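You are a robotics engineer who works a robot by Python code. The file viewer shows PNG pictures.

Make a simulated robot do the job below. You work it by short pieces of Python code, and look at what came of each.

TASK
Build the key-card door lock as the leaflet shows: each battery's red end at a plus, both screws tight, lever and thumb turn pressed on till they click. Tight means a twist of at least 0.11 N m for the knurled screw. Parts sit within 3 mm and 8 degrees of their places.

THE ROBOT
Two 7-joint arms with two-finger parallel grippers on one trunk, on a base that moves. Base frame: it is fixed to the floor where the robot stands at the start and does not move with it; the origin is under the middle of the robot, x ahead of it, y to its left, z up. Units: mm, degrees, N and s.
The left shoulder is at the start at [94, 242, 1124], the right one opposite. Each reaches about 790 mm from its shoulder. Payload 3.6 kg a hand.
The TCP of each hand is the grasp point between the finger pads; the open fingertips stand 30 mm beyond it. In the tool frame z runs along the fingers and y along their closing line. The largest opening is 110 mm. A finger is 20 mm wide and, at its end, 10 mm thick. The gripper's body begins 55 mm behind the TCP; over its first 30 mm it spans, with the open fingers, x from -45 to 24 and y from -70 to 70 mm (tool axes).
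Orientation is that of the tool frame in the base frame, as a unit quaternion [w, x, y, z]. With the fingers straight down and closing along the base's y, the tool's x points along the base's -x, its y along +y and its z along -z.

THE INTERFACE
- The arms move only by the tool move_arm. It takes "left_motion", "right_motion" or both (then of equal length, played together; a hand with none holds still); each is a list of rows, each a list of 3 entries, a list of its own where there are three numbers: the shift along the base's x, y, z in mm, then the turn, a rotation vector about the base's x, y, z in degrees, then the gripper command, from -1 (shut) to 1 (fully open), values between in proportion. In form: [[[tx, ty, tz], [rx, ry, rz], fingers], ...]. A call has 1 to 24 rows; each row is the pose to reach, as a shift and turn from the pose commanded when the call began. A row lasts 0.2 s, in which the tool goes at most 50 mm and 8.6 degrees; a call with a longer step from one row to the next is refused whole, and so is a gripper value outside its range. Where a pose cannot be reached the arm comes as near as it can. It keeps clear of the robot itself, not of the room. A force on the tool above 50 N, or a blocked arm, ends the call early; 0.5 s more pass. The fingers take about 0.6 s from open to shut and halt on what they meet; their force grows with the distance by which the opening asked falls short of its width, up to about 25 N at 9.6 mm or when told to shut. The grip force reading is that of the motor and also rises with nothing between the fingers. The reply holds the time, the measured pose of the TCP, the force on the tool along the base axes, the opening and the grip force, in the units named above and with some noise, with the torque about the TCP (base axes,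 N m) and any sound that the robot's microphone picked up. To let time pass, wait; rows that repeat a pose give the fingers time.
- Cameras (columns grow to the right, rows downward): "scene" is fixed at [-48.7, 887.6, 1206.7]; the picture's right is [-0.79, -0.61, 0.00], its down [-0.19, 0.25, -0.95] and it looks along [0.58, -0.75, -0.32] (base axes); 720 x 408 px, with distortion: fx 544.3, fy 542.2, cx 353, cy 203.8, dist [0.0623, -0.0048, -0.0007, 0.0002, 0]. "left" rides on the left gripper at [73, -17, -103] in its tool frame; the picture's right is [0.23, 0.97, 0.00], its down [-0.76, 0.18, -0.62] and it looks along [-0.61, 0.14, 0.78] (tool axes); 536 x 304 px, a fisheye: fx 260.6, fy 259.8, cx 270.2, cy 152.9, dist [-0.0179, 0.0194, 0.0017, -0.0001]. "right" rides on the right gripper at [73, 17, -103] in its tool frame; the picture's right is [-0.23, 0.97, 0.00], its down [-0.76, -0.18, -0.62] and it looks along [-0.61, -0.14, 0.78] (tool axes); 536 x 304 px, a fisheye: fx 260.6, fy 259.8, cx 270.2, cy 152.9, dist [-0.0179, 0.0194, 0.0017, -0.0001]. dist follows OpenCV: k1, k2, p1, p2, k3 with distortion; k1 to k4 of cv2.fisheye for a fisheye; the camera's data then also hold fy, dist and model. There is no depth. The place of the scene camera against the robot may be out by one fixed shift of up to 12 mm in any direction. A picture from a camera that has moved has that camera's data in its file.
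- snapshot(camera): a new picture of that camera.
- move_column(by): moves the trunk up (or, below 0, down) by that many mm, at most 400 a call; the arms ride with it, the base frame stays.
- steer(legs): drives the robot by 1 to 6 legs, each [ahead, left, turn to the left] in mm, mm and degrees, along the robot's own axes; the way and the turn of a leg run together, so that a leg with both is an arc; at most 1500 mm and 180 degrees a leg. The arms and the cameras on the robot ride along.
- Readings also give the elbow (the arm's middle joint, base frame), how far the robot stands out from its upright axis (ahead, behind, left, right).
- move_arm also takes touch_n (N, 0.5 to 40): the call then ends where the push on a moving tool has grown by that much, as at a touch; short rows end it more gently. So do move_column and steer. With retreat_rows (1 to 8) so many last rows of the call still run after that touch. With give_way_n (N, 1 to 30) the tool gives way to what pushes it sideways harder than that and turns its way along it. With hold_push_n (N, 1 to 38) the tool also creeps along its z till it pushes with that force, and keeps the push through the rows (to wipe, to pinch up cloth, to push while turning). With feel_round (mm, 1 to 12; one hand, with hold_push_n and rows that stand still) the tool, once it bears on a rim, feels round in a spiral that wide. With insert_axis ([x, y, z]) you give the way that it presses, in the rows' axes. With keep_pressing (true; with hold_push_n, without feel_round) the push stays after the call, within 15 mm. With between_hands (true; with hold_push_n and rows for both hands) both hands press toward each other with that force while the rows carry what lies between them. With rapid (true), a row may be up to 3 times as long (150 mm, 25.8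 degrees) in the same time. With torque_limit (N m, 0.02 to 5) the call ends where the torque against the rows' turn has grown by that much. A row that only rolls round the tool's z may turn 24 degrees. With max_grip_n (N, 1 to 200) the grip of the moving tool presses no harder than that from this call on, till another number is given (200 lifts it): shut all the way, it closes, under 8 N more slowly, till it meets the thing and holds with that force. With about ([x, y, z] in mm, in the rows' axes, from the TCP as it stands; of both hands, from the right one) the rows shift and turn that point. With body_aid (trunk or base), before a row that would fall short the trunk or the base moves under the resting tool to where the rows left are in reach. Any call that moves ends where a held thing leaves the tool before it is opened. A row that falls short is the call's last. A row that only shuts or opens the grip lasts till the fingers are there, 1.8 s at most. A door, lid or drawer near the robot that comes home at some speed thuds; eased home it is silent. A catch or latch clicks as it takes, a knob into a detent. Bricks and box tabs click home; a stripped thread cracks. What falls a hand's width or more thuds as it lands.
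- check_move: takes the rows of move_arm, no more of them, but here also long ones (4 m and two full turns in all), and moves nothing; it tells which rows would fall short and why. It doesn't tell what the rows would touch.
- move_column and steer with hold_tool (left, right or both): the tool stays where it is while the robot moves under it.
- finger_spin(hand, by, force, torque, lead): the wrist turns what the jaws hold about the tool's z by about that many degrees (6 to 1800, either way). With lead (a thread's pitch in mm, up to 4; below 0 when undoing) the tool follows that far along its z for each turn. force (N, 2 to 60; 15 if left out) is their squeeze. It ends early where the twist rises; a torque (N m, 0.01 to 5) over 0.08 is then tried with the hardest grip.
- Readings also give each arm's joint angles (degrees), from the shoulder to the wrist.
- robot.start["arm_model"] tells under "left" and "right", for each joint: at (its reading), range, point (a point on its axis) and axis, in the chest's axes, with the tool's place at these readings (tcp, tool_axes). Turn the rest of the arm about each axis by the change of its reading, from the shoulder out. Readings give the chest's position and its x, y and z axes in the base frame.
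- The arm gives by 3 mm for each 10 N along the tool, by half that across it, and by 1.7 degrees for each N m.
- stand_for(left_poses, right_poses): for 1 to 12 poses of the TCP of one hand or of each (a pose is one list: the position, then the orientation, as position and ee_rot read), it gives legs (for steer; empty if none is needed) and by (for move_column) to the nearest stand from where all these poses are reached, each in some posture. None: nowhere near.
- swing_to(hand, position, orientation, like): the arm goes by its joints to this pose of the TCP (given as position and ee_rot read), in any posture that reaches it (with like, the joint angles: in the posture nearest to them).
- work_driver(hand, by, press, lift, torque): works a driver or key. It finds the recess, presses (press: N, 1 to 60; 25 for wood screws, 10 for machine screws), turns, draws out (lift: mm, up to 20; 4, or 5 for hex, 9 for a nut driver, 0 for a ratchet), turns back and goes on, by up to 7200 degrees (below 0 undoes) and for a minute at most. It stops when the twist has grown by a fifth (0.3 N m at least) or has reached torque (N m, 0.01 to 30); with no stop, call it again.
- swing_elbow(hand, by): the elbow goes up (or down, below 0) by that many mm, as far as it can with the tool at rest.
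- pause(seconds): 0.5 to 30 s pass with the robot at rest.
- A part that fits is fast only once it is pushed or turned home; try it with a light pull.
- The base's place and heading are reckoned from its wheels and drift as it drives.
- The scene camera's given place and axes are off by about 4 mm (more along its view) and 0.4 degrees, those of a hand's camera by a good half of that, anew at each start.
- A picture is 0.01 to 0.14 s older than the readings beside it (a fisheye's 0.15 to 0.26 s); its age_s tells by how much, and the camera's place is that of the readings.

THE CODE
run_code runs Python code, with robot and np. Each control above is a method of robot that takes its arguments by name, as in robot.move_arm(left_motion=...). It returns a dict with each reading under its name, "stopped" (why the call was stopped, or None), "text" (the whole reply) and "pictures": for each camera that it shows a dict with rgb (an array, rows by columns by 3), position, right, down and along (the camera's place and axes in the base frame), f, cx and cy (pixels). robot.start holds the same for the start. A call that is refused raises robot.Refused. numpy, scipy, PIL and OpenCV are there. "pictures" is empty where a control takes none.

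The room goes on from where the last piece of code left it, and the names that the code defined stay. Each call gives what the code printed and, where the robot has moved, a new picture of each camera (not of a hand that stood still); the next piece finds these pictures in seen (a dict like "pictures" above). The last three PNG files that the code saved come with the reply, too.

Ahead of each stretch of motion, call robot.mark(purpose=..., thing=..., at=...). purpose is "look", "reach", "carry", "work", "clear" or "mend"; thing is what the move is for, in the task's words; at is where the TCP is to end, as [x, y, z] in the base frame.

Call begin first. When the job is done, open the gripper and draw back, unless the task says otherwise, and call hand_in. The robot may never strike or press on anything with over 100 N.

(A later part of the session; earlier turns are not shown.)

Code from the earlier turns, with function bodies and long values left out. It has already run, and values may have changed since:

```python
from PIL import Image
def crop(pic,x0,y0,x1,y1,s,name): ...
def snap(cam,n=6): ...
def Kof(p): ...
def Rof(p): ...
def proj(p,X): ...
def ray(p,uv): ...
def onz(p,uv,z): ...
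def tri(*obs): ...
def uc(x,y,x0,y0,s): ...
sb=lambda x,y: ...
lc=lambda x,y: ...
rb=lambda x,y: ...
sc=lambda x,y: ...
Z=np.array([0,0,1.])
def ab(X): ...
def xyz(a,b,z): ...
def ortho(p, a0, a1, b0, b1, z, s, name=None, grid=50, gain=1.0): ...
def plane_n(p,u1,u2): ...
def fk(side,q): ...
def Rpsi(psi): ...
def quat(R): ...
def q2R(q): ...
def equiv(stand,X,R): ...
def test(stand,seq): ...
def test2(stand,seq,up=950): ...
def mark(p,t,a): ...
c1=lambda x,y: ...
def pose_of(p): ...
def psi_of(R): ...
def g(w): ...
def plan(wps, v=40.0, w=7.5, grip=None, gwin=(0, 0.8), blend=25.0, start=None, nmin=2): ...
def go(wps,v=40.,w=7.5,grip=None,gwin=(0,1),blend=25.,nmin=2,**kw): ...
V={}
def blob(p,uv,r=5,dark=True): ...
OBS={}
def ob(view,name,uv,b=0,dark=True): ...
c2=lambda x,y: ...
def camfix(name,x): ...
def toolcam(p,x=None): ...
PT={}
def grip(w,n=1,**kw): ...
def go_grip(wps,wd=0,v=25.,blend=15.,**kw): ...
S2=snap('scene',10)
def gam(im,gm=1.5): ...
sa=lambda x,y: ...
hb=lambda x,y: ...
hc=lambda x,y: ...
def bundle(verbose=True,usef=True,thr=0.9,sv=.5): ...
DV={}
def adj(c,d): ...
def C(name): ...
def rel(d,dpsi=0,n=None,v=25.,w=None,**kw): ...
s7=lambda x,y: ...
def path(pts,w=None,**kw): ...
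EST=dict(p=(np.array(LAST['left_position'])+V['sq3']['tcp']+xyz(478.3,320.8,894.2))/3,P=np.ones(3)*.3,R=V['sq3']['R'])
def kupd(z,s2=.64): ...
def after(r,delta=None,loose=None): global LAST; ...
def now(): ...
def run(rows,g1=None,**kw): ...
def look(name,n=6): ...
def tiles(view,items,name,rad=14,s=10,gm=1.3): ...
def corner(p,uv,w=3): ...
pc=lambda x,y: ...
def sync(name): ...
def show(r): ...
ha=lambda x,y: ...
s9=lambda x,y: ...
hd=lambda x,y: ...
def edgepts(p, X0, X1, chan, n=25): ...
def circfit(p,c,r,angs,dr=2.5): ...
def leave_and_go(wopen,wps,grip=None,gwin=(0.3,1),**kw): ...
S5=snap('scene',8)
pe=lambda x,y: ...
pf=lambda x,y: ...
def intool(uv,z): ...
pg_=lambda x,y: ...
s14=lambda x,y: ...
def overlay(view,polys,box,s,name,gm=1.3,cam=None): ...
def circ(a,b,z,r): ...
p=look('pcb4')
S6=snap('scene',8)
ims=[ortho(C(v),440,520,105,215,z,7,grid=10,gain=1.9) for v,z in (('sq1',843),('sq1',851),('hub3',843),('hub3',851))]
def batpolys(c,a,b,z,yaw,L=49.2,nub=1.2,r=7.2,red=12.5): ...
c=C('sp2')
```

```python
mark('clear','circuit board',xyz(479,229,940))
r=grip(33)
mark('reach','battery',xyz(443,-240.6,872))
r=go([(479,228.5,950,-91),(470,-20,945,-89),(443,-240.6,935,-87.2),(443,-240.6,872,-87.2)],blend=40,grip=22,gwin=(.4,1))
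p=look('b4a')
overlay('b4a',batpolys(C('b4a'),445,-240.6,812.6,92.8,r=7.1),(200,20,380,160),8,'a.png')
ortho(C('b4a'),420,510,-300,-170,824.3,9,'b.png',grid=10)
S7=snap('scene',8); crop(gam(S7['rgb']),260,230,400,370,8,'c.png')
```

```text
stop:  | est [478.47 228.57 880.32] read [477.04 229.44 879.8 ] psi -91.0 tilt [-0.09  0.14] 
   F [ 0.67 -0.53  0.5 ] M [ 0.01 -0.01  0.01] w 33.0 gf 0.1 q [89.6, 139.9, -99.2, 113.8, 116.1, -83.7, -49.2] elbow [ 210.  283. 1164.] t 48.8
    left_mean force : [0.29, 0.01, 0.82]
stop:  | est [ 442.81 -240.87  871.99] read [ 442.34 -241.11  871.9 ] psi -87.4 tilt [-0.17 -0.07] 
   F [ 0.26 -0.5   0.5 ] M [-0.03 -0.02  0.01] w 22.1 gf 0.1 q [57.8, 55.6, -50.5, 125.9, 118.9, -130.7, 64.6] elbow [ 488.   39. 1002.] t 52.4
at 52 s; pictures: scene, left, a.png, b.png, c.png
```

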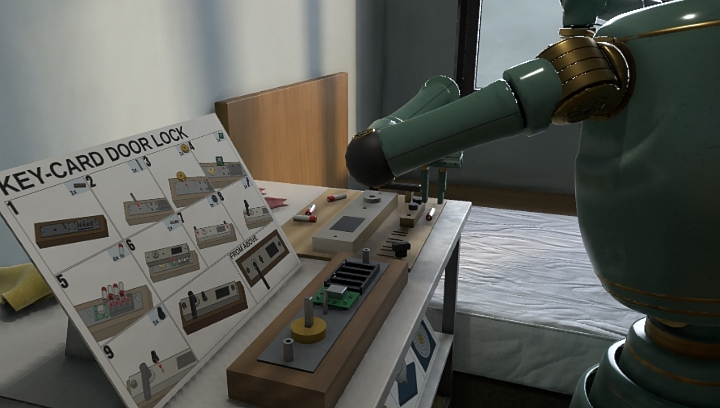

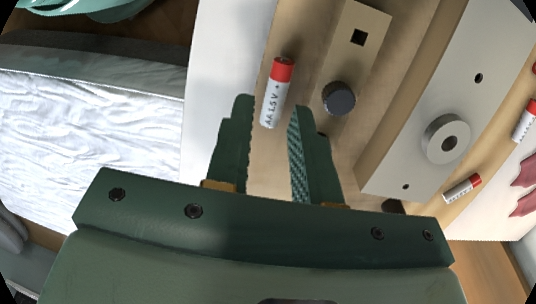

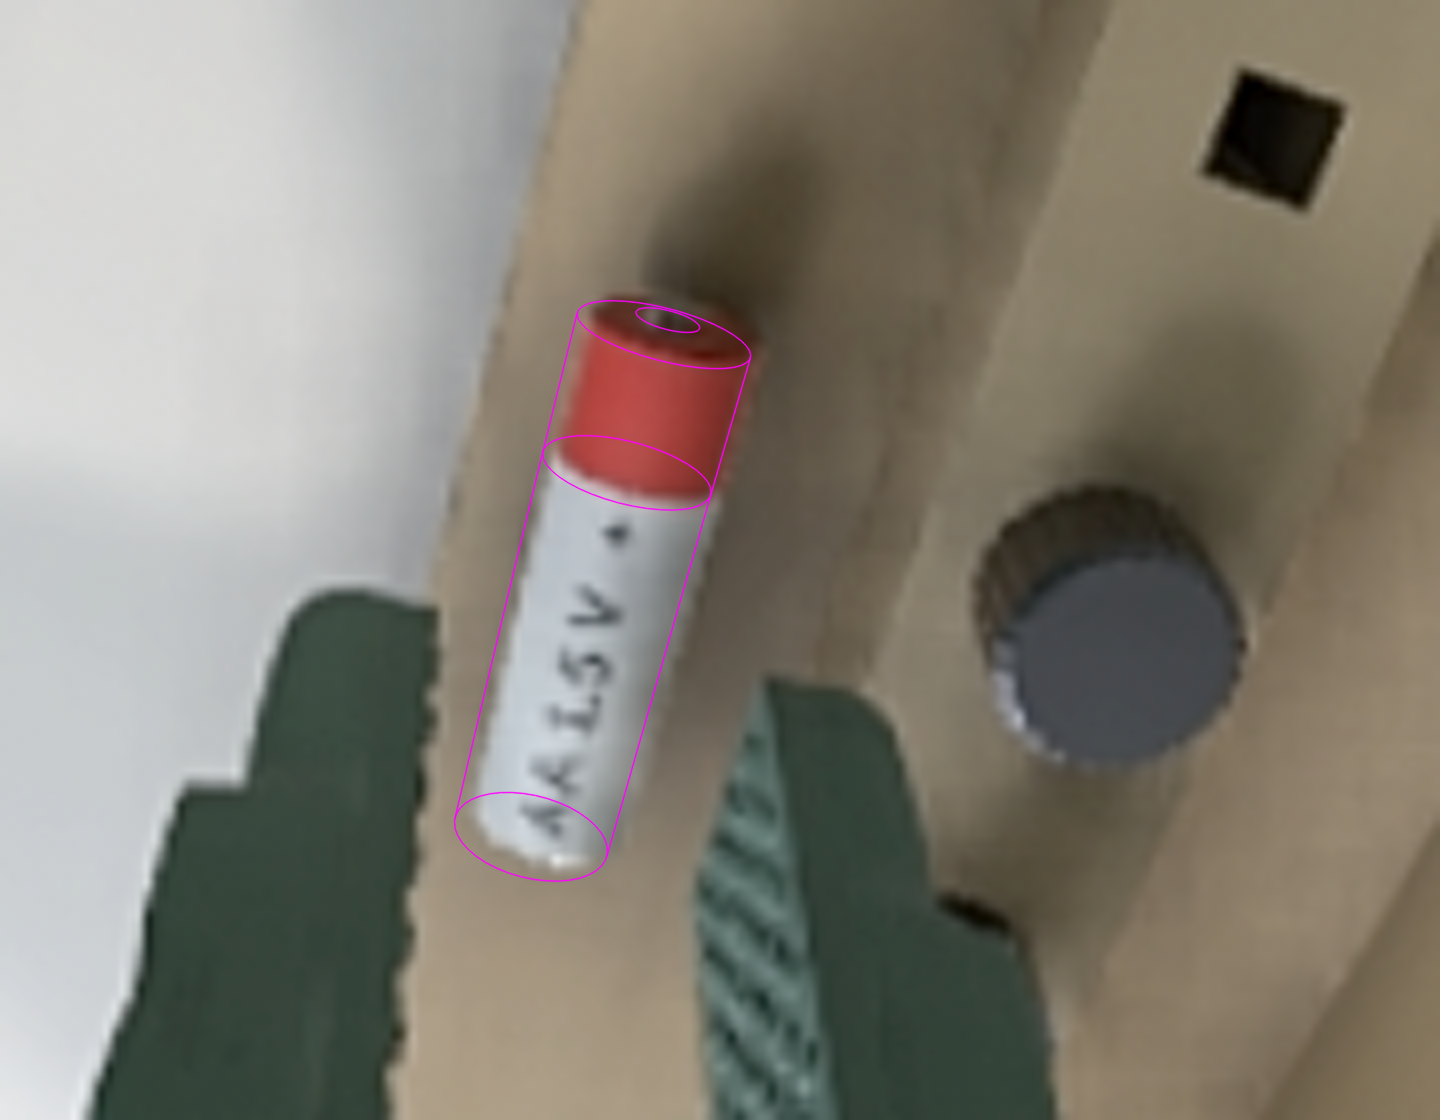

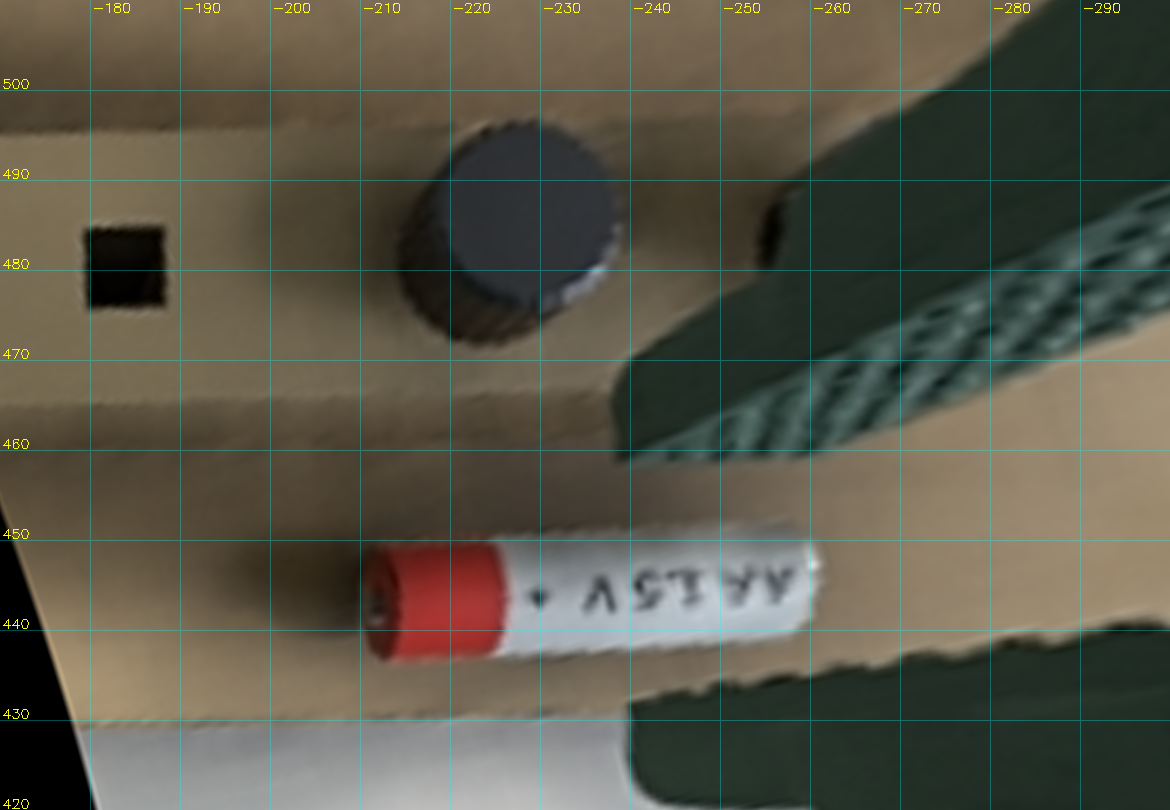

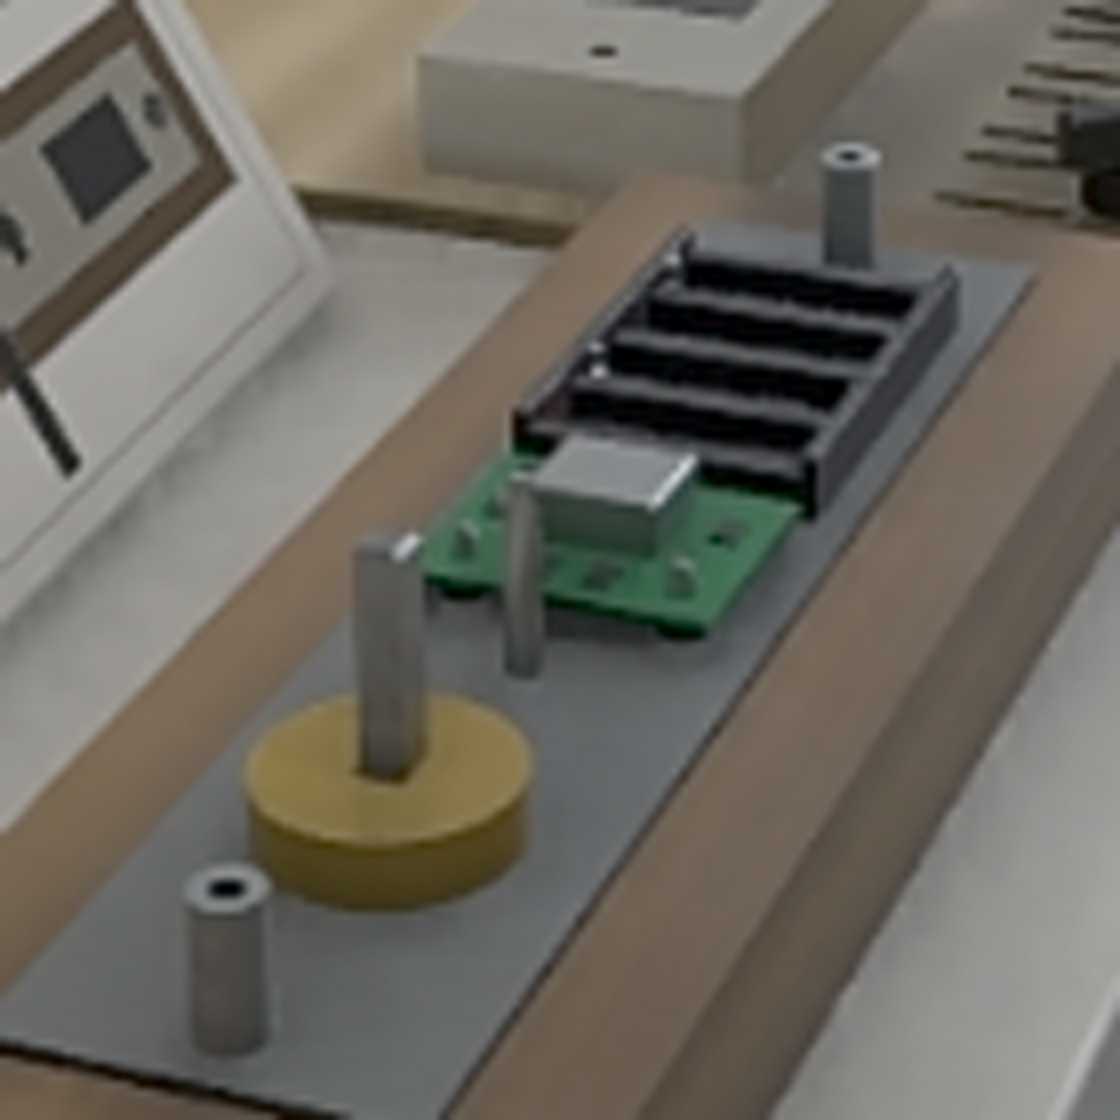

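```python
tc=toolcam('L1')
out=[]
for v,w in (('L1',110),('hub1',53.9),('sp1',40.1),('pcb1',35.5),('b4a',22.1)):
    tiles(v,[(v,proj(tc,[10.5,sg*w/2,29.6])[0]) for sg in (-1,1)],'t.png',rad=12,s=13)
    a=np.array(Image.open('t.png')); out.append(np.vstack([a[:,:312],a[:,312:]]))
Image.fromarray(np.hstack(out)).save('a.png')
def fingerpolys(p,R,w,zt=30):
    out=[]
    for sg in (-1,1):
        q=[(x,sg*(w/2+y),zt) for x,y in ((10,0),(10,10),(-10,10),(-10,0),(10,0))]
        out.append([ab(p+R@np.array(k)) for k in q])
    return out
overlay(S2,fingerpolys(V['sq1']['tcp']+DV['sq1'][:3],V['sq1']['R'],8),(285,240,335,285),22,'b.png',cam=C('S'),gm=1.6)
overlay(S5,fingerpolys(V['pcb1']['tcp']+DV['pcb1'][:3],V['pcb1']['R'],35.5),(280,200,330,240),22,'c.png',cam=C('S'),gm=1.6)
```

```text
at 52 s; pictures: a.png, b.png, c.png
```

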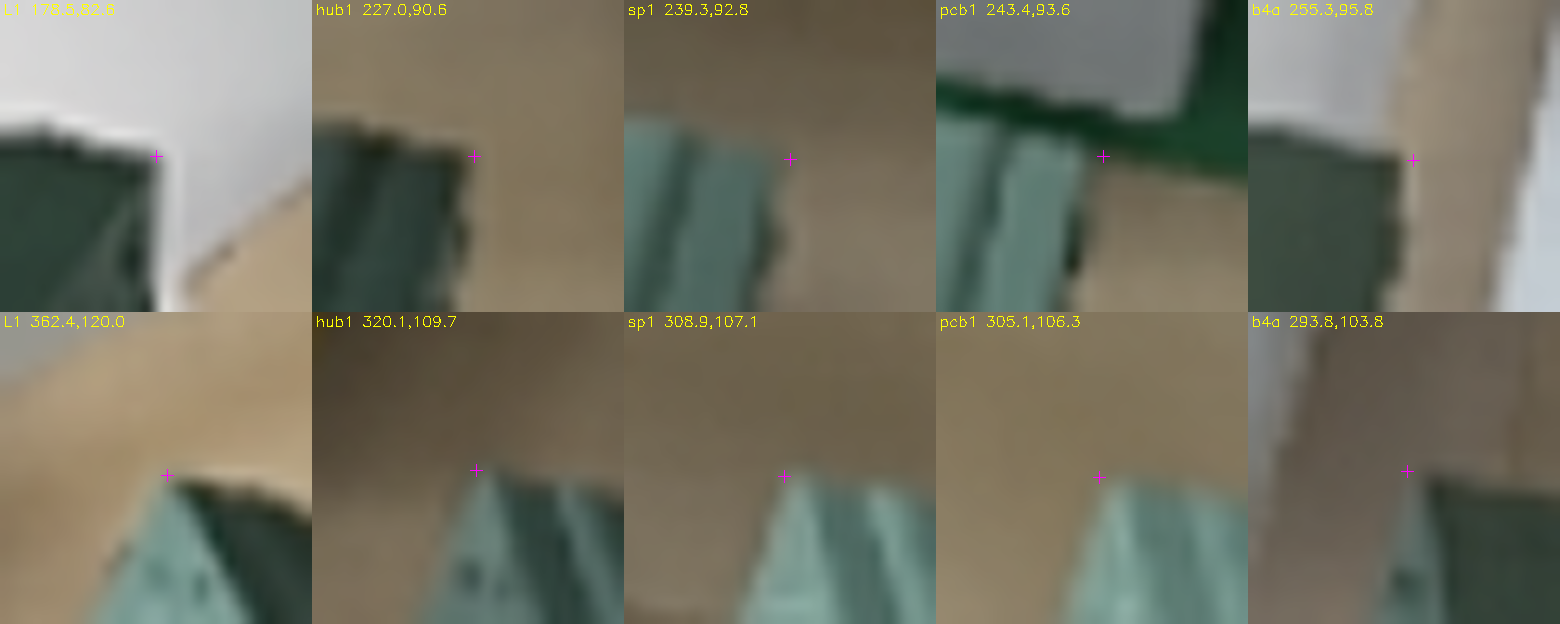

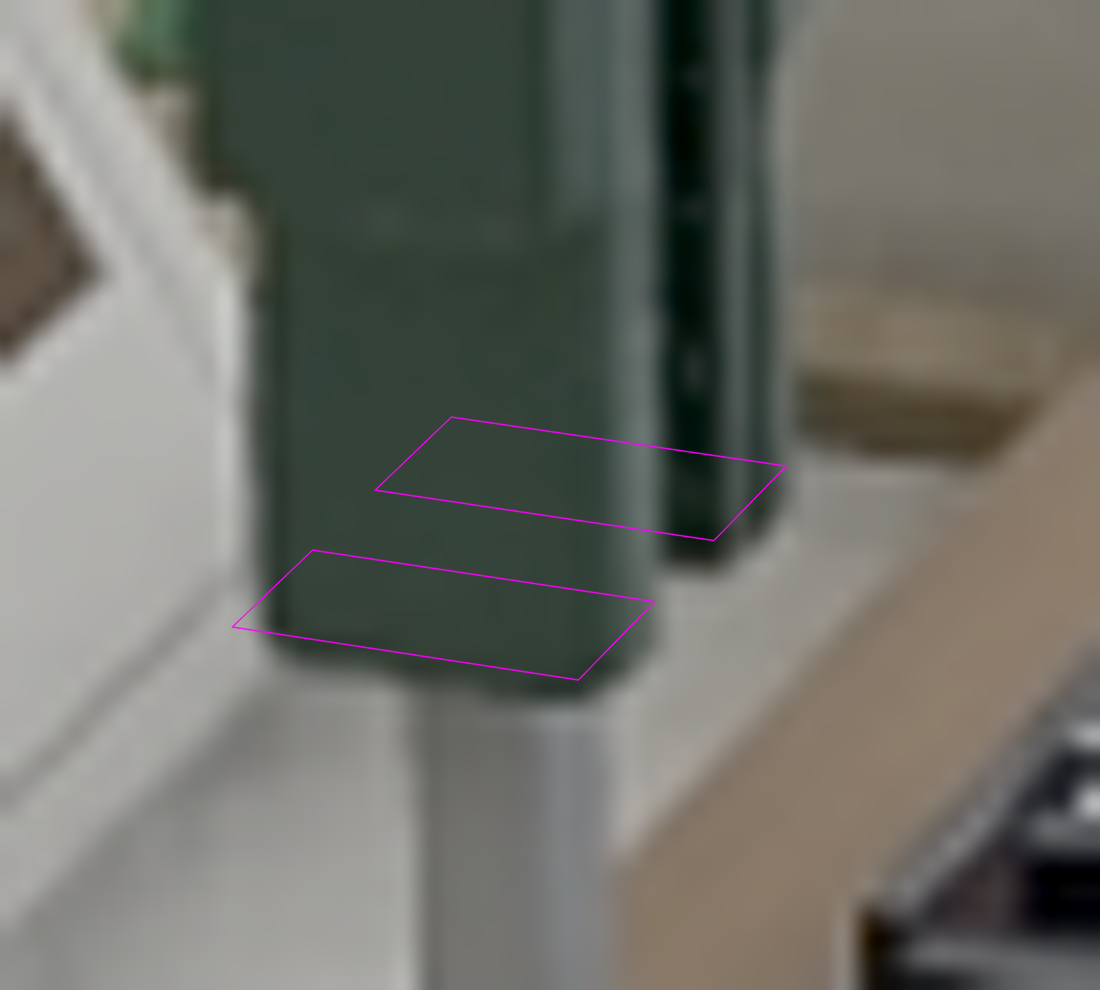

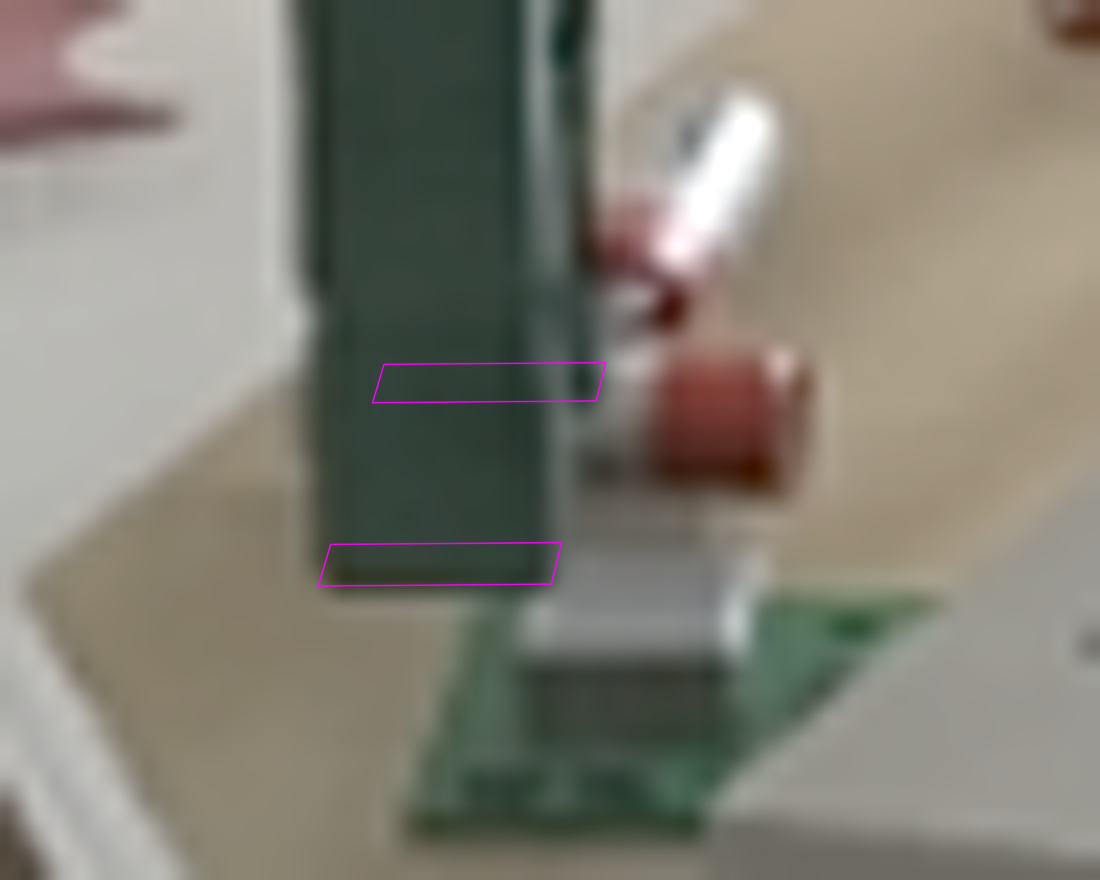

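```python
mark('reach','battery',xyz(445.5,-239.8,841.8))
rows,_=plan([(444.0,-239.8,860,-87.2),(444.0,-239.8,841.8,-87.2)],v=15,blend=5)
e=np.array(rows[-1][0])+xyz(1.5,0,0)
rows+= [[list(map(float,e)),rows[-1][1],-1]]*2
r=run(rows)
p=look('b4b')
t=ab(EST['p'])
overlay('b4b',batpolys(C('b4b'),t[0],-239.8,812.6,psi_of(EST['R'])+180,r=7.1),(200,40,350,180),8,'a.png')
```

```text
stop:  | est [ 445.37 -239.21  843.08] read [ 444.38 -238.61  844.6 ] psi -87.1 tilt [0.33 0.01] 
   F [-0.26  0.19 -0.2 ] M [-0.04  0.01 -0.01] w 13.1 gf 24.7 q [52.3, 54.8, -49.4, 124.4, 111.5, -127.5, 60.3] elbow [480.  42. 985.] t 53.8
at 54 s; pictures: scene, left, a.png
```

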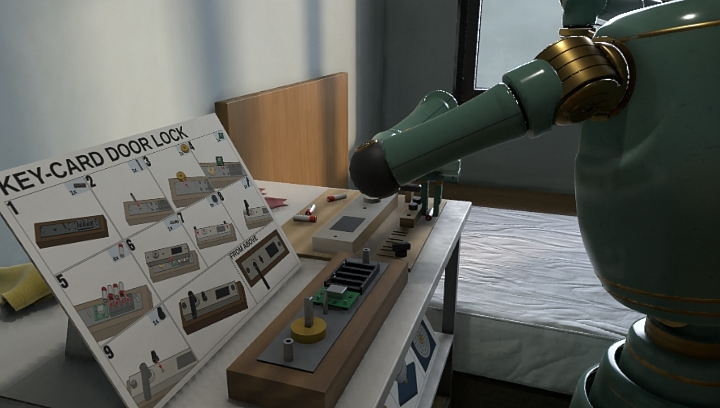

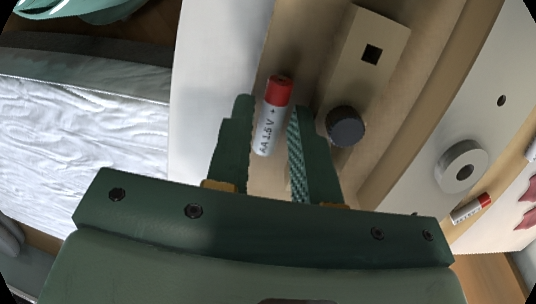

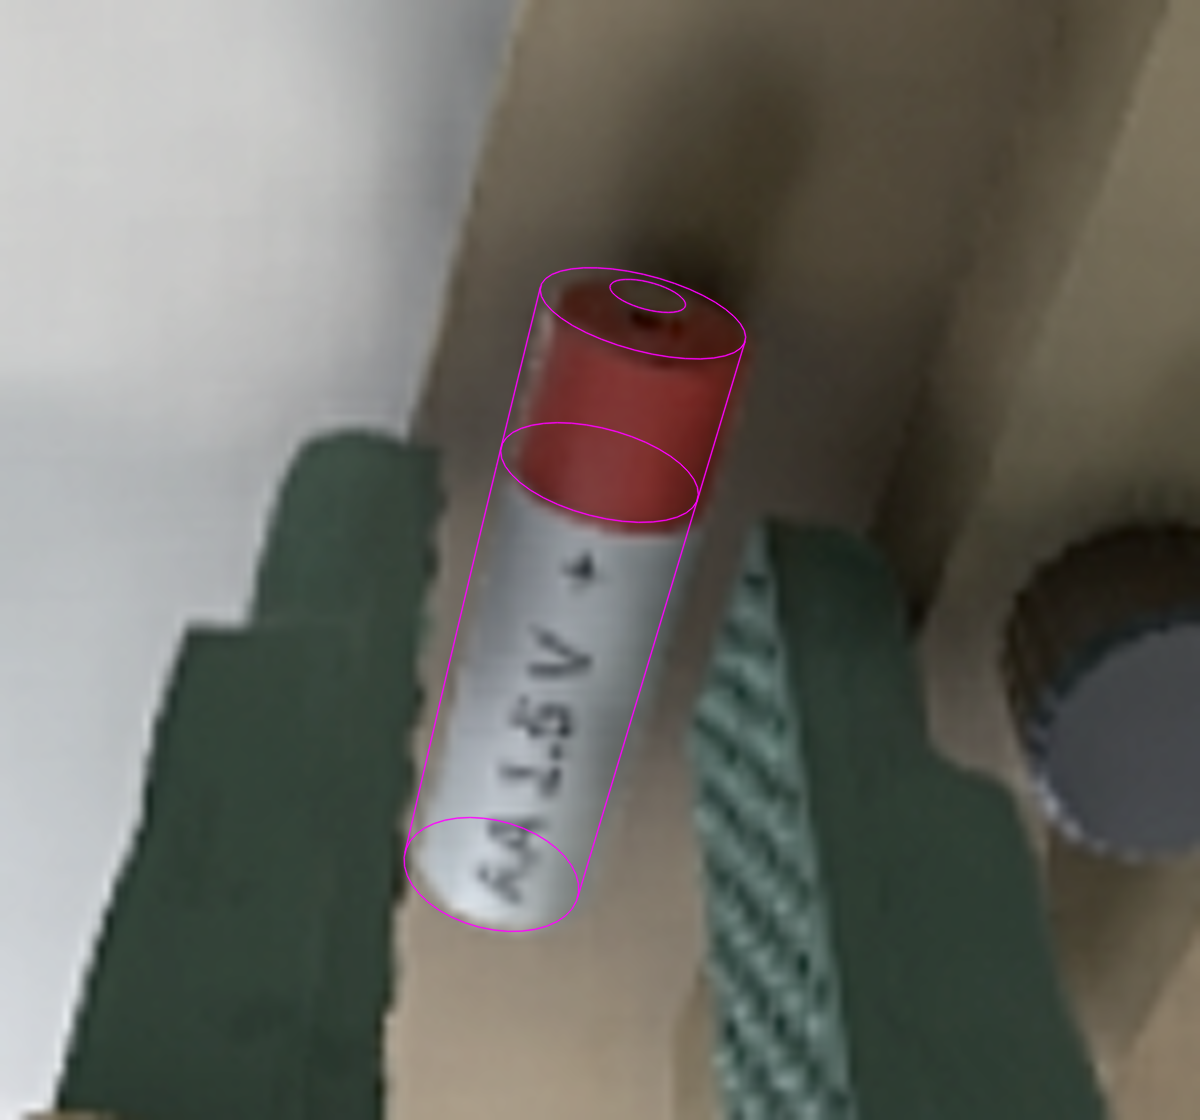

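```python
EST['p'][2]=842.2
mark('carry','battery',xyz(478.5,133,896))
r=go([(445.4,-239.5,935,-87),(478.5,133,945,-.26),(478.5,133,896,-.26)],blend=40)
p=look('b4c')
t=ab(EST['p'])
overlay('b4c',batpolys(C('b4c'),t[0],t[1],t[2]-29.3,psi_of(EST['R'])+180,r=7.1),(180,20,420,180),6.5,'a.png')
S8=snap('scene',8); overlay(S8,batpolys(C('S'),t[0],t[1],t[2]-29.3,psi_of(EST['R'])+180,r=7.1),(320,235,395,295),18,'b.png',cam=C('S'),gm=1.6)
```

```text
stop:  | est [478.85 132.32 896.29] read [479.82 131.95 896.5 ] psi -0.4 tilt [-0.08  0.02] 
   F [-0.03 -0.1  -0.1 ] M [-0.02 -0.02  0.  ] w 13.1 gf 25.0 q [68.6, 133.7, -87.0, 127.7, 114.8, -69.7, 56.8] elbow [ 264.  262. 1231.] t 57.5
at 57 s; pictures: scene, left, a.png, b.png
```

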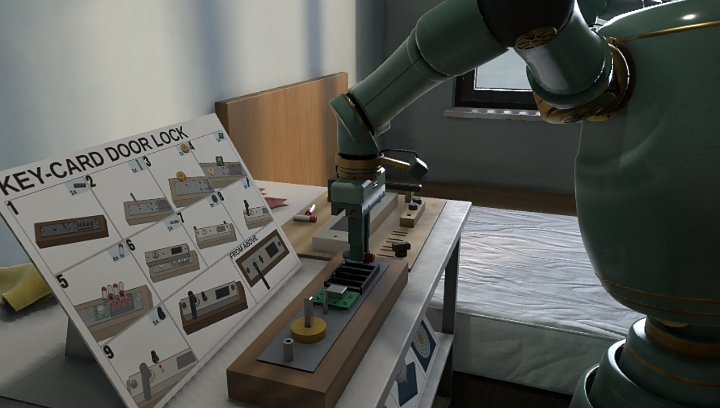

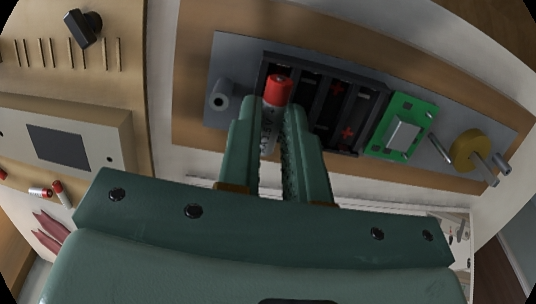

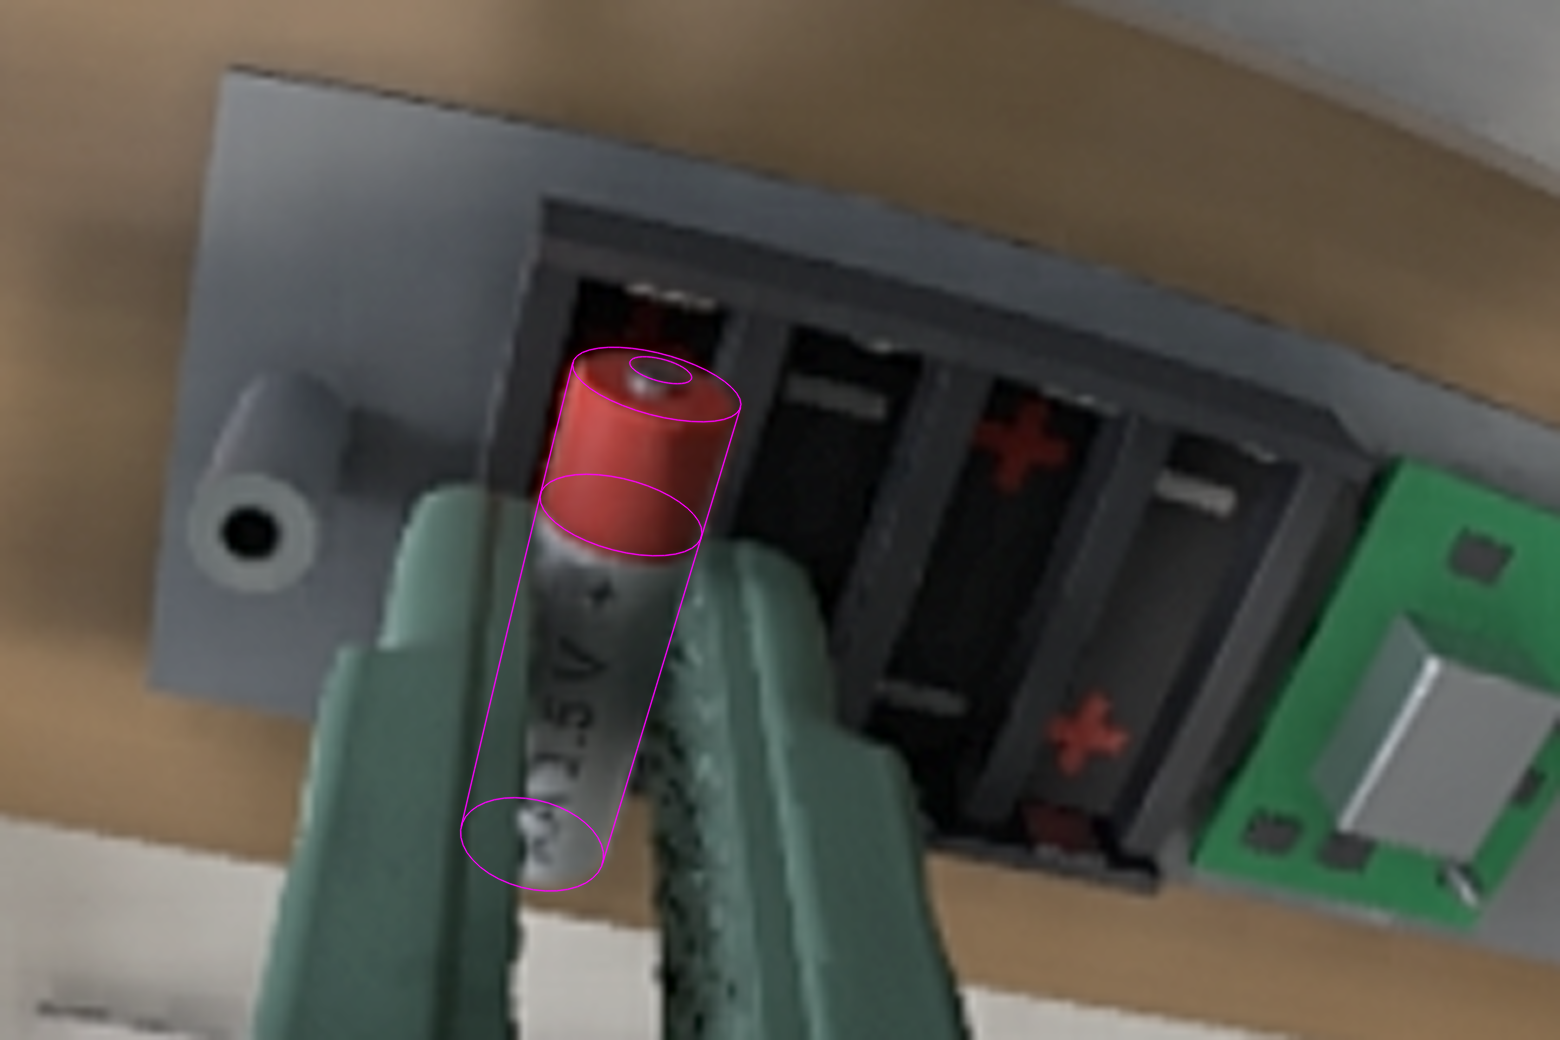

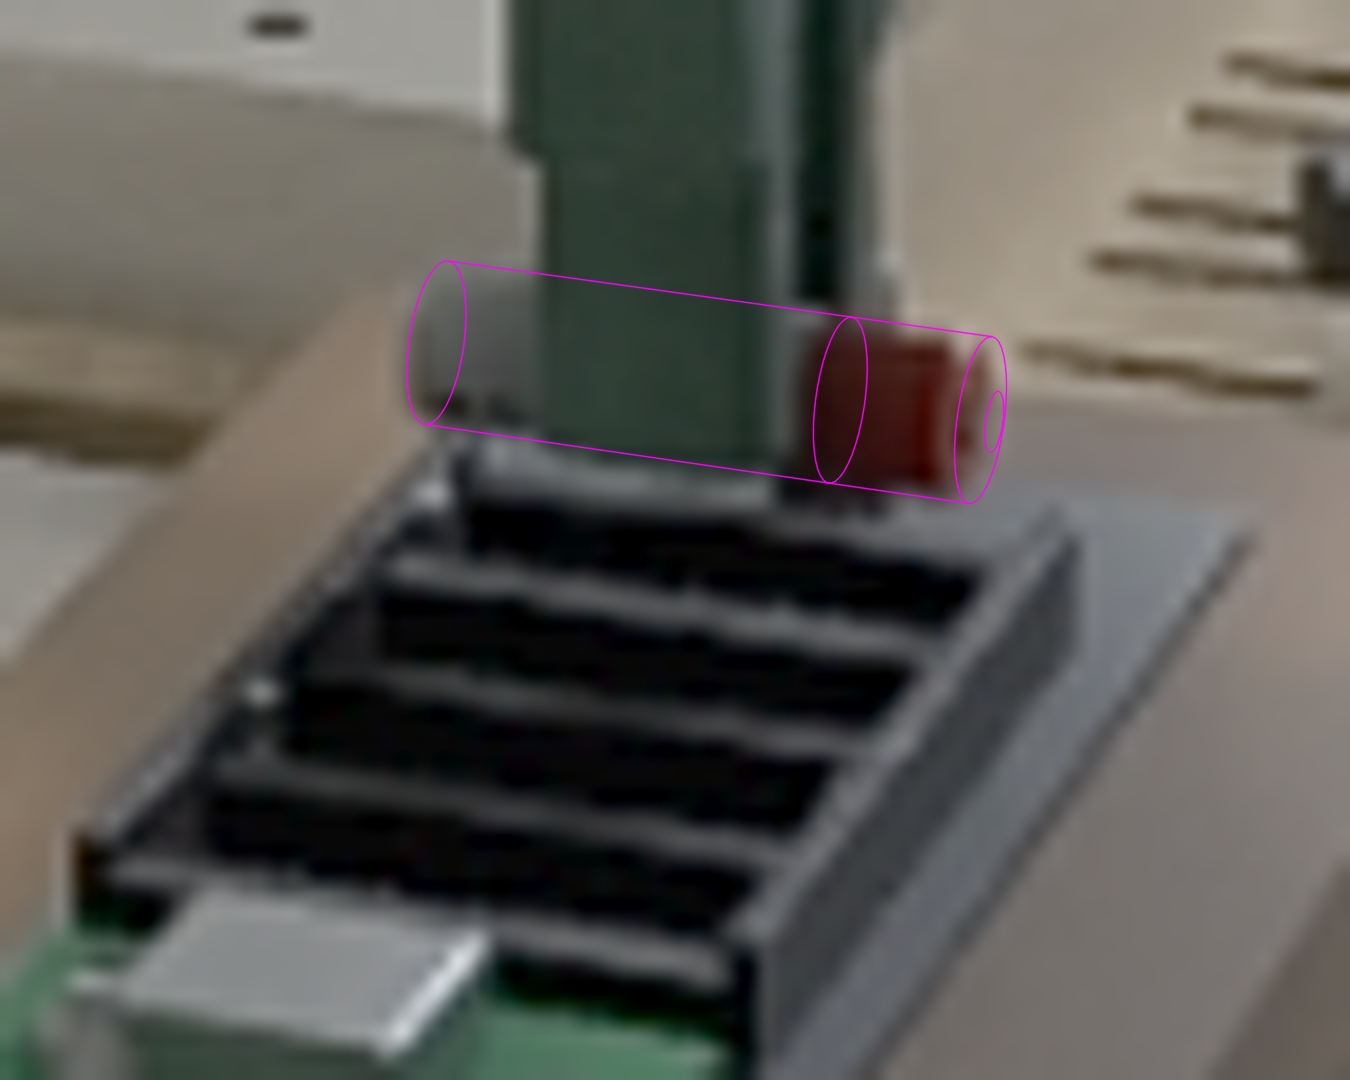

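```python
def cblob(p,uv,r,kind):
    im=p['rgb'].astype(float); ch=(im[...,0]-im[...,1]) if kind=='red' else im.mean(2)
    return blob(dict(rgb=np.repeat(-ch[...,None],3,2)),uv,r)
SL={1:193.,2:173.,3:153.,4:133.}
LM={'p1':(495,192.5,843),'p2':(463,172.7,843),'p3':(495,152.5,843),'m1':(463,192.5,843),'m2':(495,172.5,843),'m3':(463,152.7,843)}
for v,ns in (('sq1',('p1','p2','m1')),('b4c',('p1','p2','m1','m3'))):
    for n in ns:
        uv=proj(C(v),xyz(*LM[n]))[0]; ob(v,n,cblob(V[v],uv,7 if v=='sq1' else 10,'red' if n[0]=='p' else 'w'))
bo=lambda x,y:uc(x,y,180,20,6.5)
ob('b4c','postR',bo(250,533),7);ob('b4c','plNR',bo(223,72));ob('b4c','H1',(109,160),5);ob('b4c','rNL',corner(V['b4c'],(83,134)));ob('b4c','rFL',corner(V['b4c'],(91,170)));ob('b4c','rNR',corner(V['b4c'],(26,124)))
ob('b4c','plFR',bo(148,686));ob('sq1','plFR',hc(286,604))
tiles('b4c',[(n,uv) for (v,n),uv in OBS.items() if v=='b4c'],'c.png')
bundle(sv=.6); sync('b4c')
for n in ('p1','p2','m1','postR','postL','sq','pin','plNR','plFR'): print(n,ab(PT[n]))
def LK(u,v,z):
    # lock frame: u across (away from the robot), v along from the right post
    o=ab(PT['postR']); d=ab(PT['postL'])-o; d=d[:2]/np.linalg.norm(d[:2]); return (o[0]+u*d[1]+v*d[0],o[1]-u*d[0]+v*d[1],z)
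def holder(zd=850.,ze=854.,half=26.,t=3.,w=7.6):
    out=[]
    for sg in (-1,1): out.append([LK(sg*x,y,ze) for x,y in ((half,19.8),(half+t,19.8),(half+t,62),(half+t,104.2),(half,104.2),(half,62),(half,19.8))])
    for k in range(4):
        for sg in (-1,1): out.append([LK(x,32+20*k+sg*w,zd) for x in np.linspace(-half,half,6)])
    return out
t=ab(EST['p']); ps=psi_of(EST['R'])+180
overlay('b4c',holder()+batpolys(C('b4c'),t[0]+.6,t[1],t[2]-29.3,ps,r=7.,L=48.8),(230,30,410,170),8.5,'a.png',gm=1.8)
overlay(S8,holder()+batpolys(C('S'),t[0]+.6,t[1],t[2]-29.3,ps,r=7.,L=48.8),(320,240,390,298),20,'b.png',cam=C('S'),gm=1.8)
```

```text
mount [ 1.8  -0.54  2.71 -0.06 -0.16  0.04] sd [0.52 0.31 1.28 0.08 0.1  0.07] 
odo [ 2.05  1.34 -0.36] scene [ 9.29 -3.72  4.55  0.36 -0.28 -0.35] fing [ 0.97 -0.41]
L0 rms 0.22 [0.09 0.03 0.32] []
L1 rms 0.26 [0.36 1.01 0.37] []
S rms 0.27 [ 0.05 -0.04  0.03] [('H1', [-0.0, -1.6])]
b4c rms 0.10 [0.78 0.13 0.67] []
hub1 rms 0.10 [-0.14 -1.07 -1.27] []
hub2 rms 0.07 [-0.31  0.54  0.43] []
hub3 rms 0.17 [-0.27  0.57 -0.61] []
pcb1 rms 0.22 [ 0.27 -0.17 -0.29] []
pcb2 rms 0.13 [ 0.56 -0.24 -0.27] []
pcb3 rms 0.07 [-0.18 -0.17 -0.16] []
sp1 rms 0.24 [-0.13  0.32  0.1 ] []
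sp2 rms 0.12 [-0.12 -0.05 -0.12] []
sq1 rms 0.15 [-0.03 -0.53  0.03] []
sq2 rms 0.25 [-0.98 -0.36  0.45] []
f [ 0.57  0.16 -0.51 -0.15]
sync [479.63 132.45 896.97]
p1 [494.11 193.01 844.29]
p2 [462.71 172.98 844.05]
m1 [462.31 193.43 845.  ]
postR [478.28 101.15 865.17]
postL [479.65 376.23 865.69]
sq [479.39 320.52 841.56]
pin [478.72 268.86 876.96]
plNR [443.1   89.37 840.4 ]
plFR [512.7   89.32 841.68]
at 57 s; pictures: c.png, a.png, b.png
```

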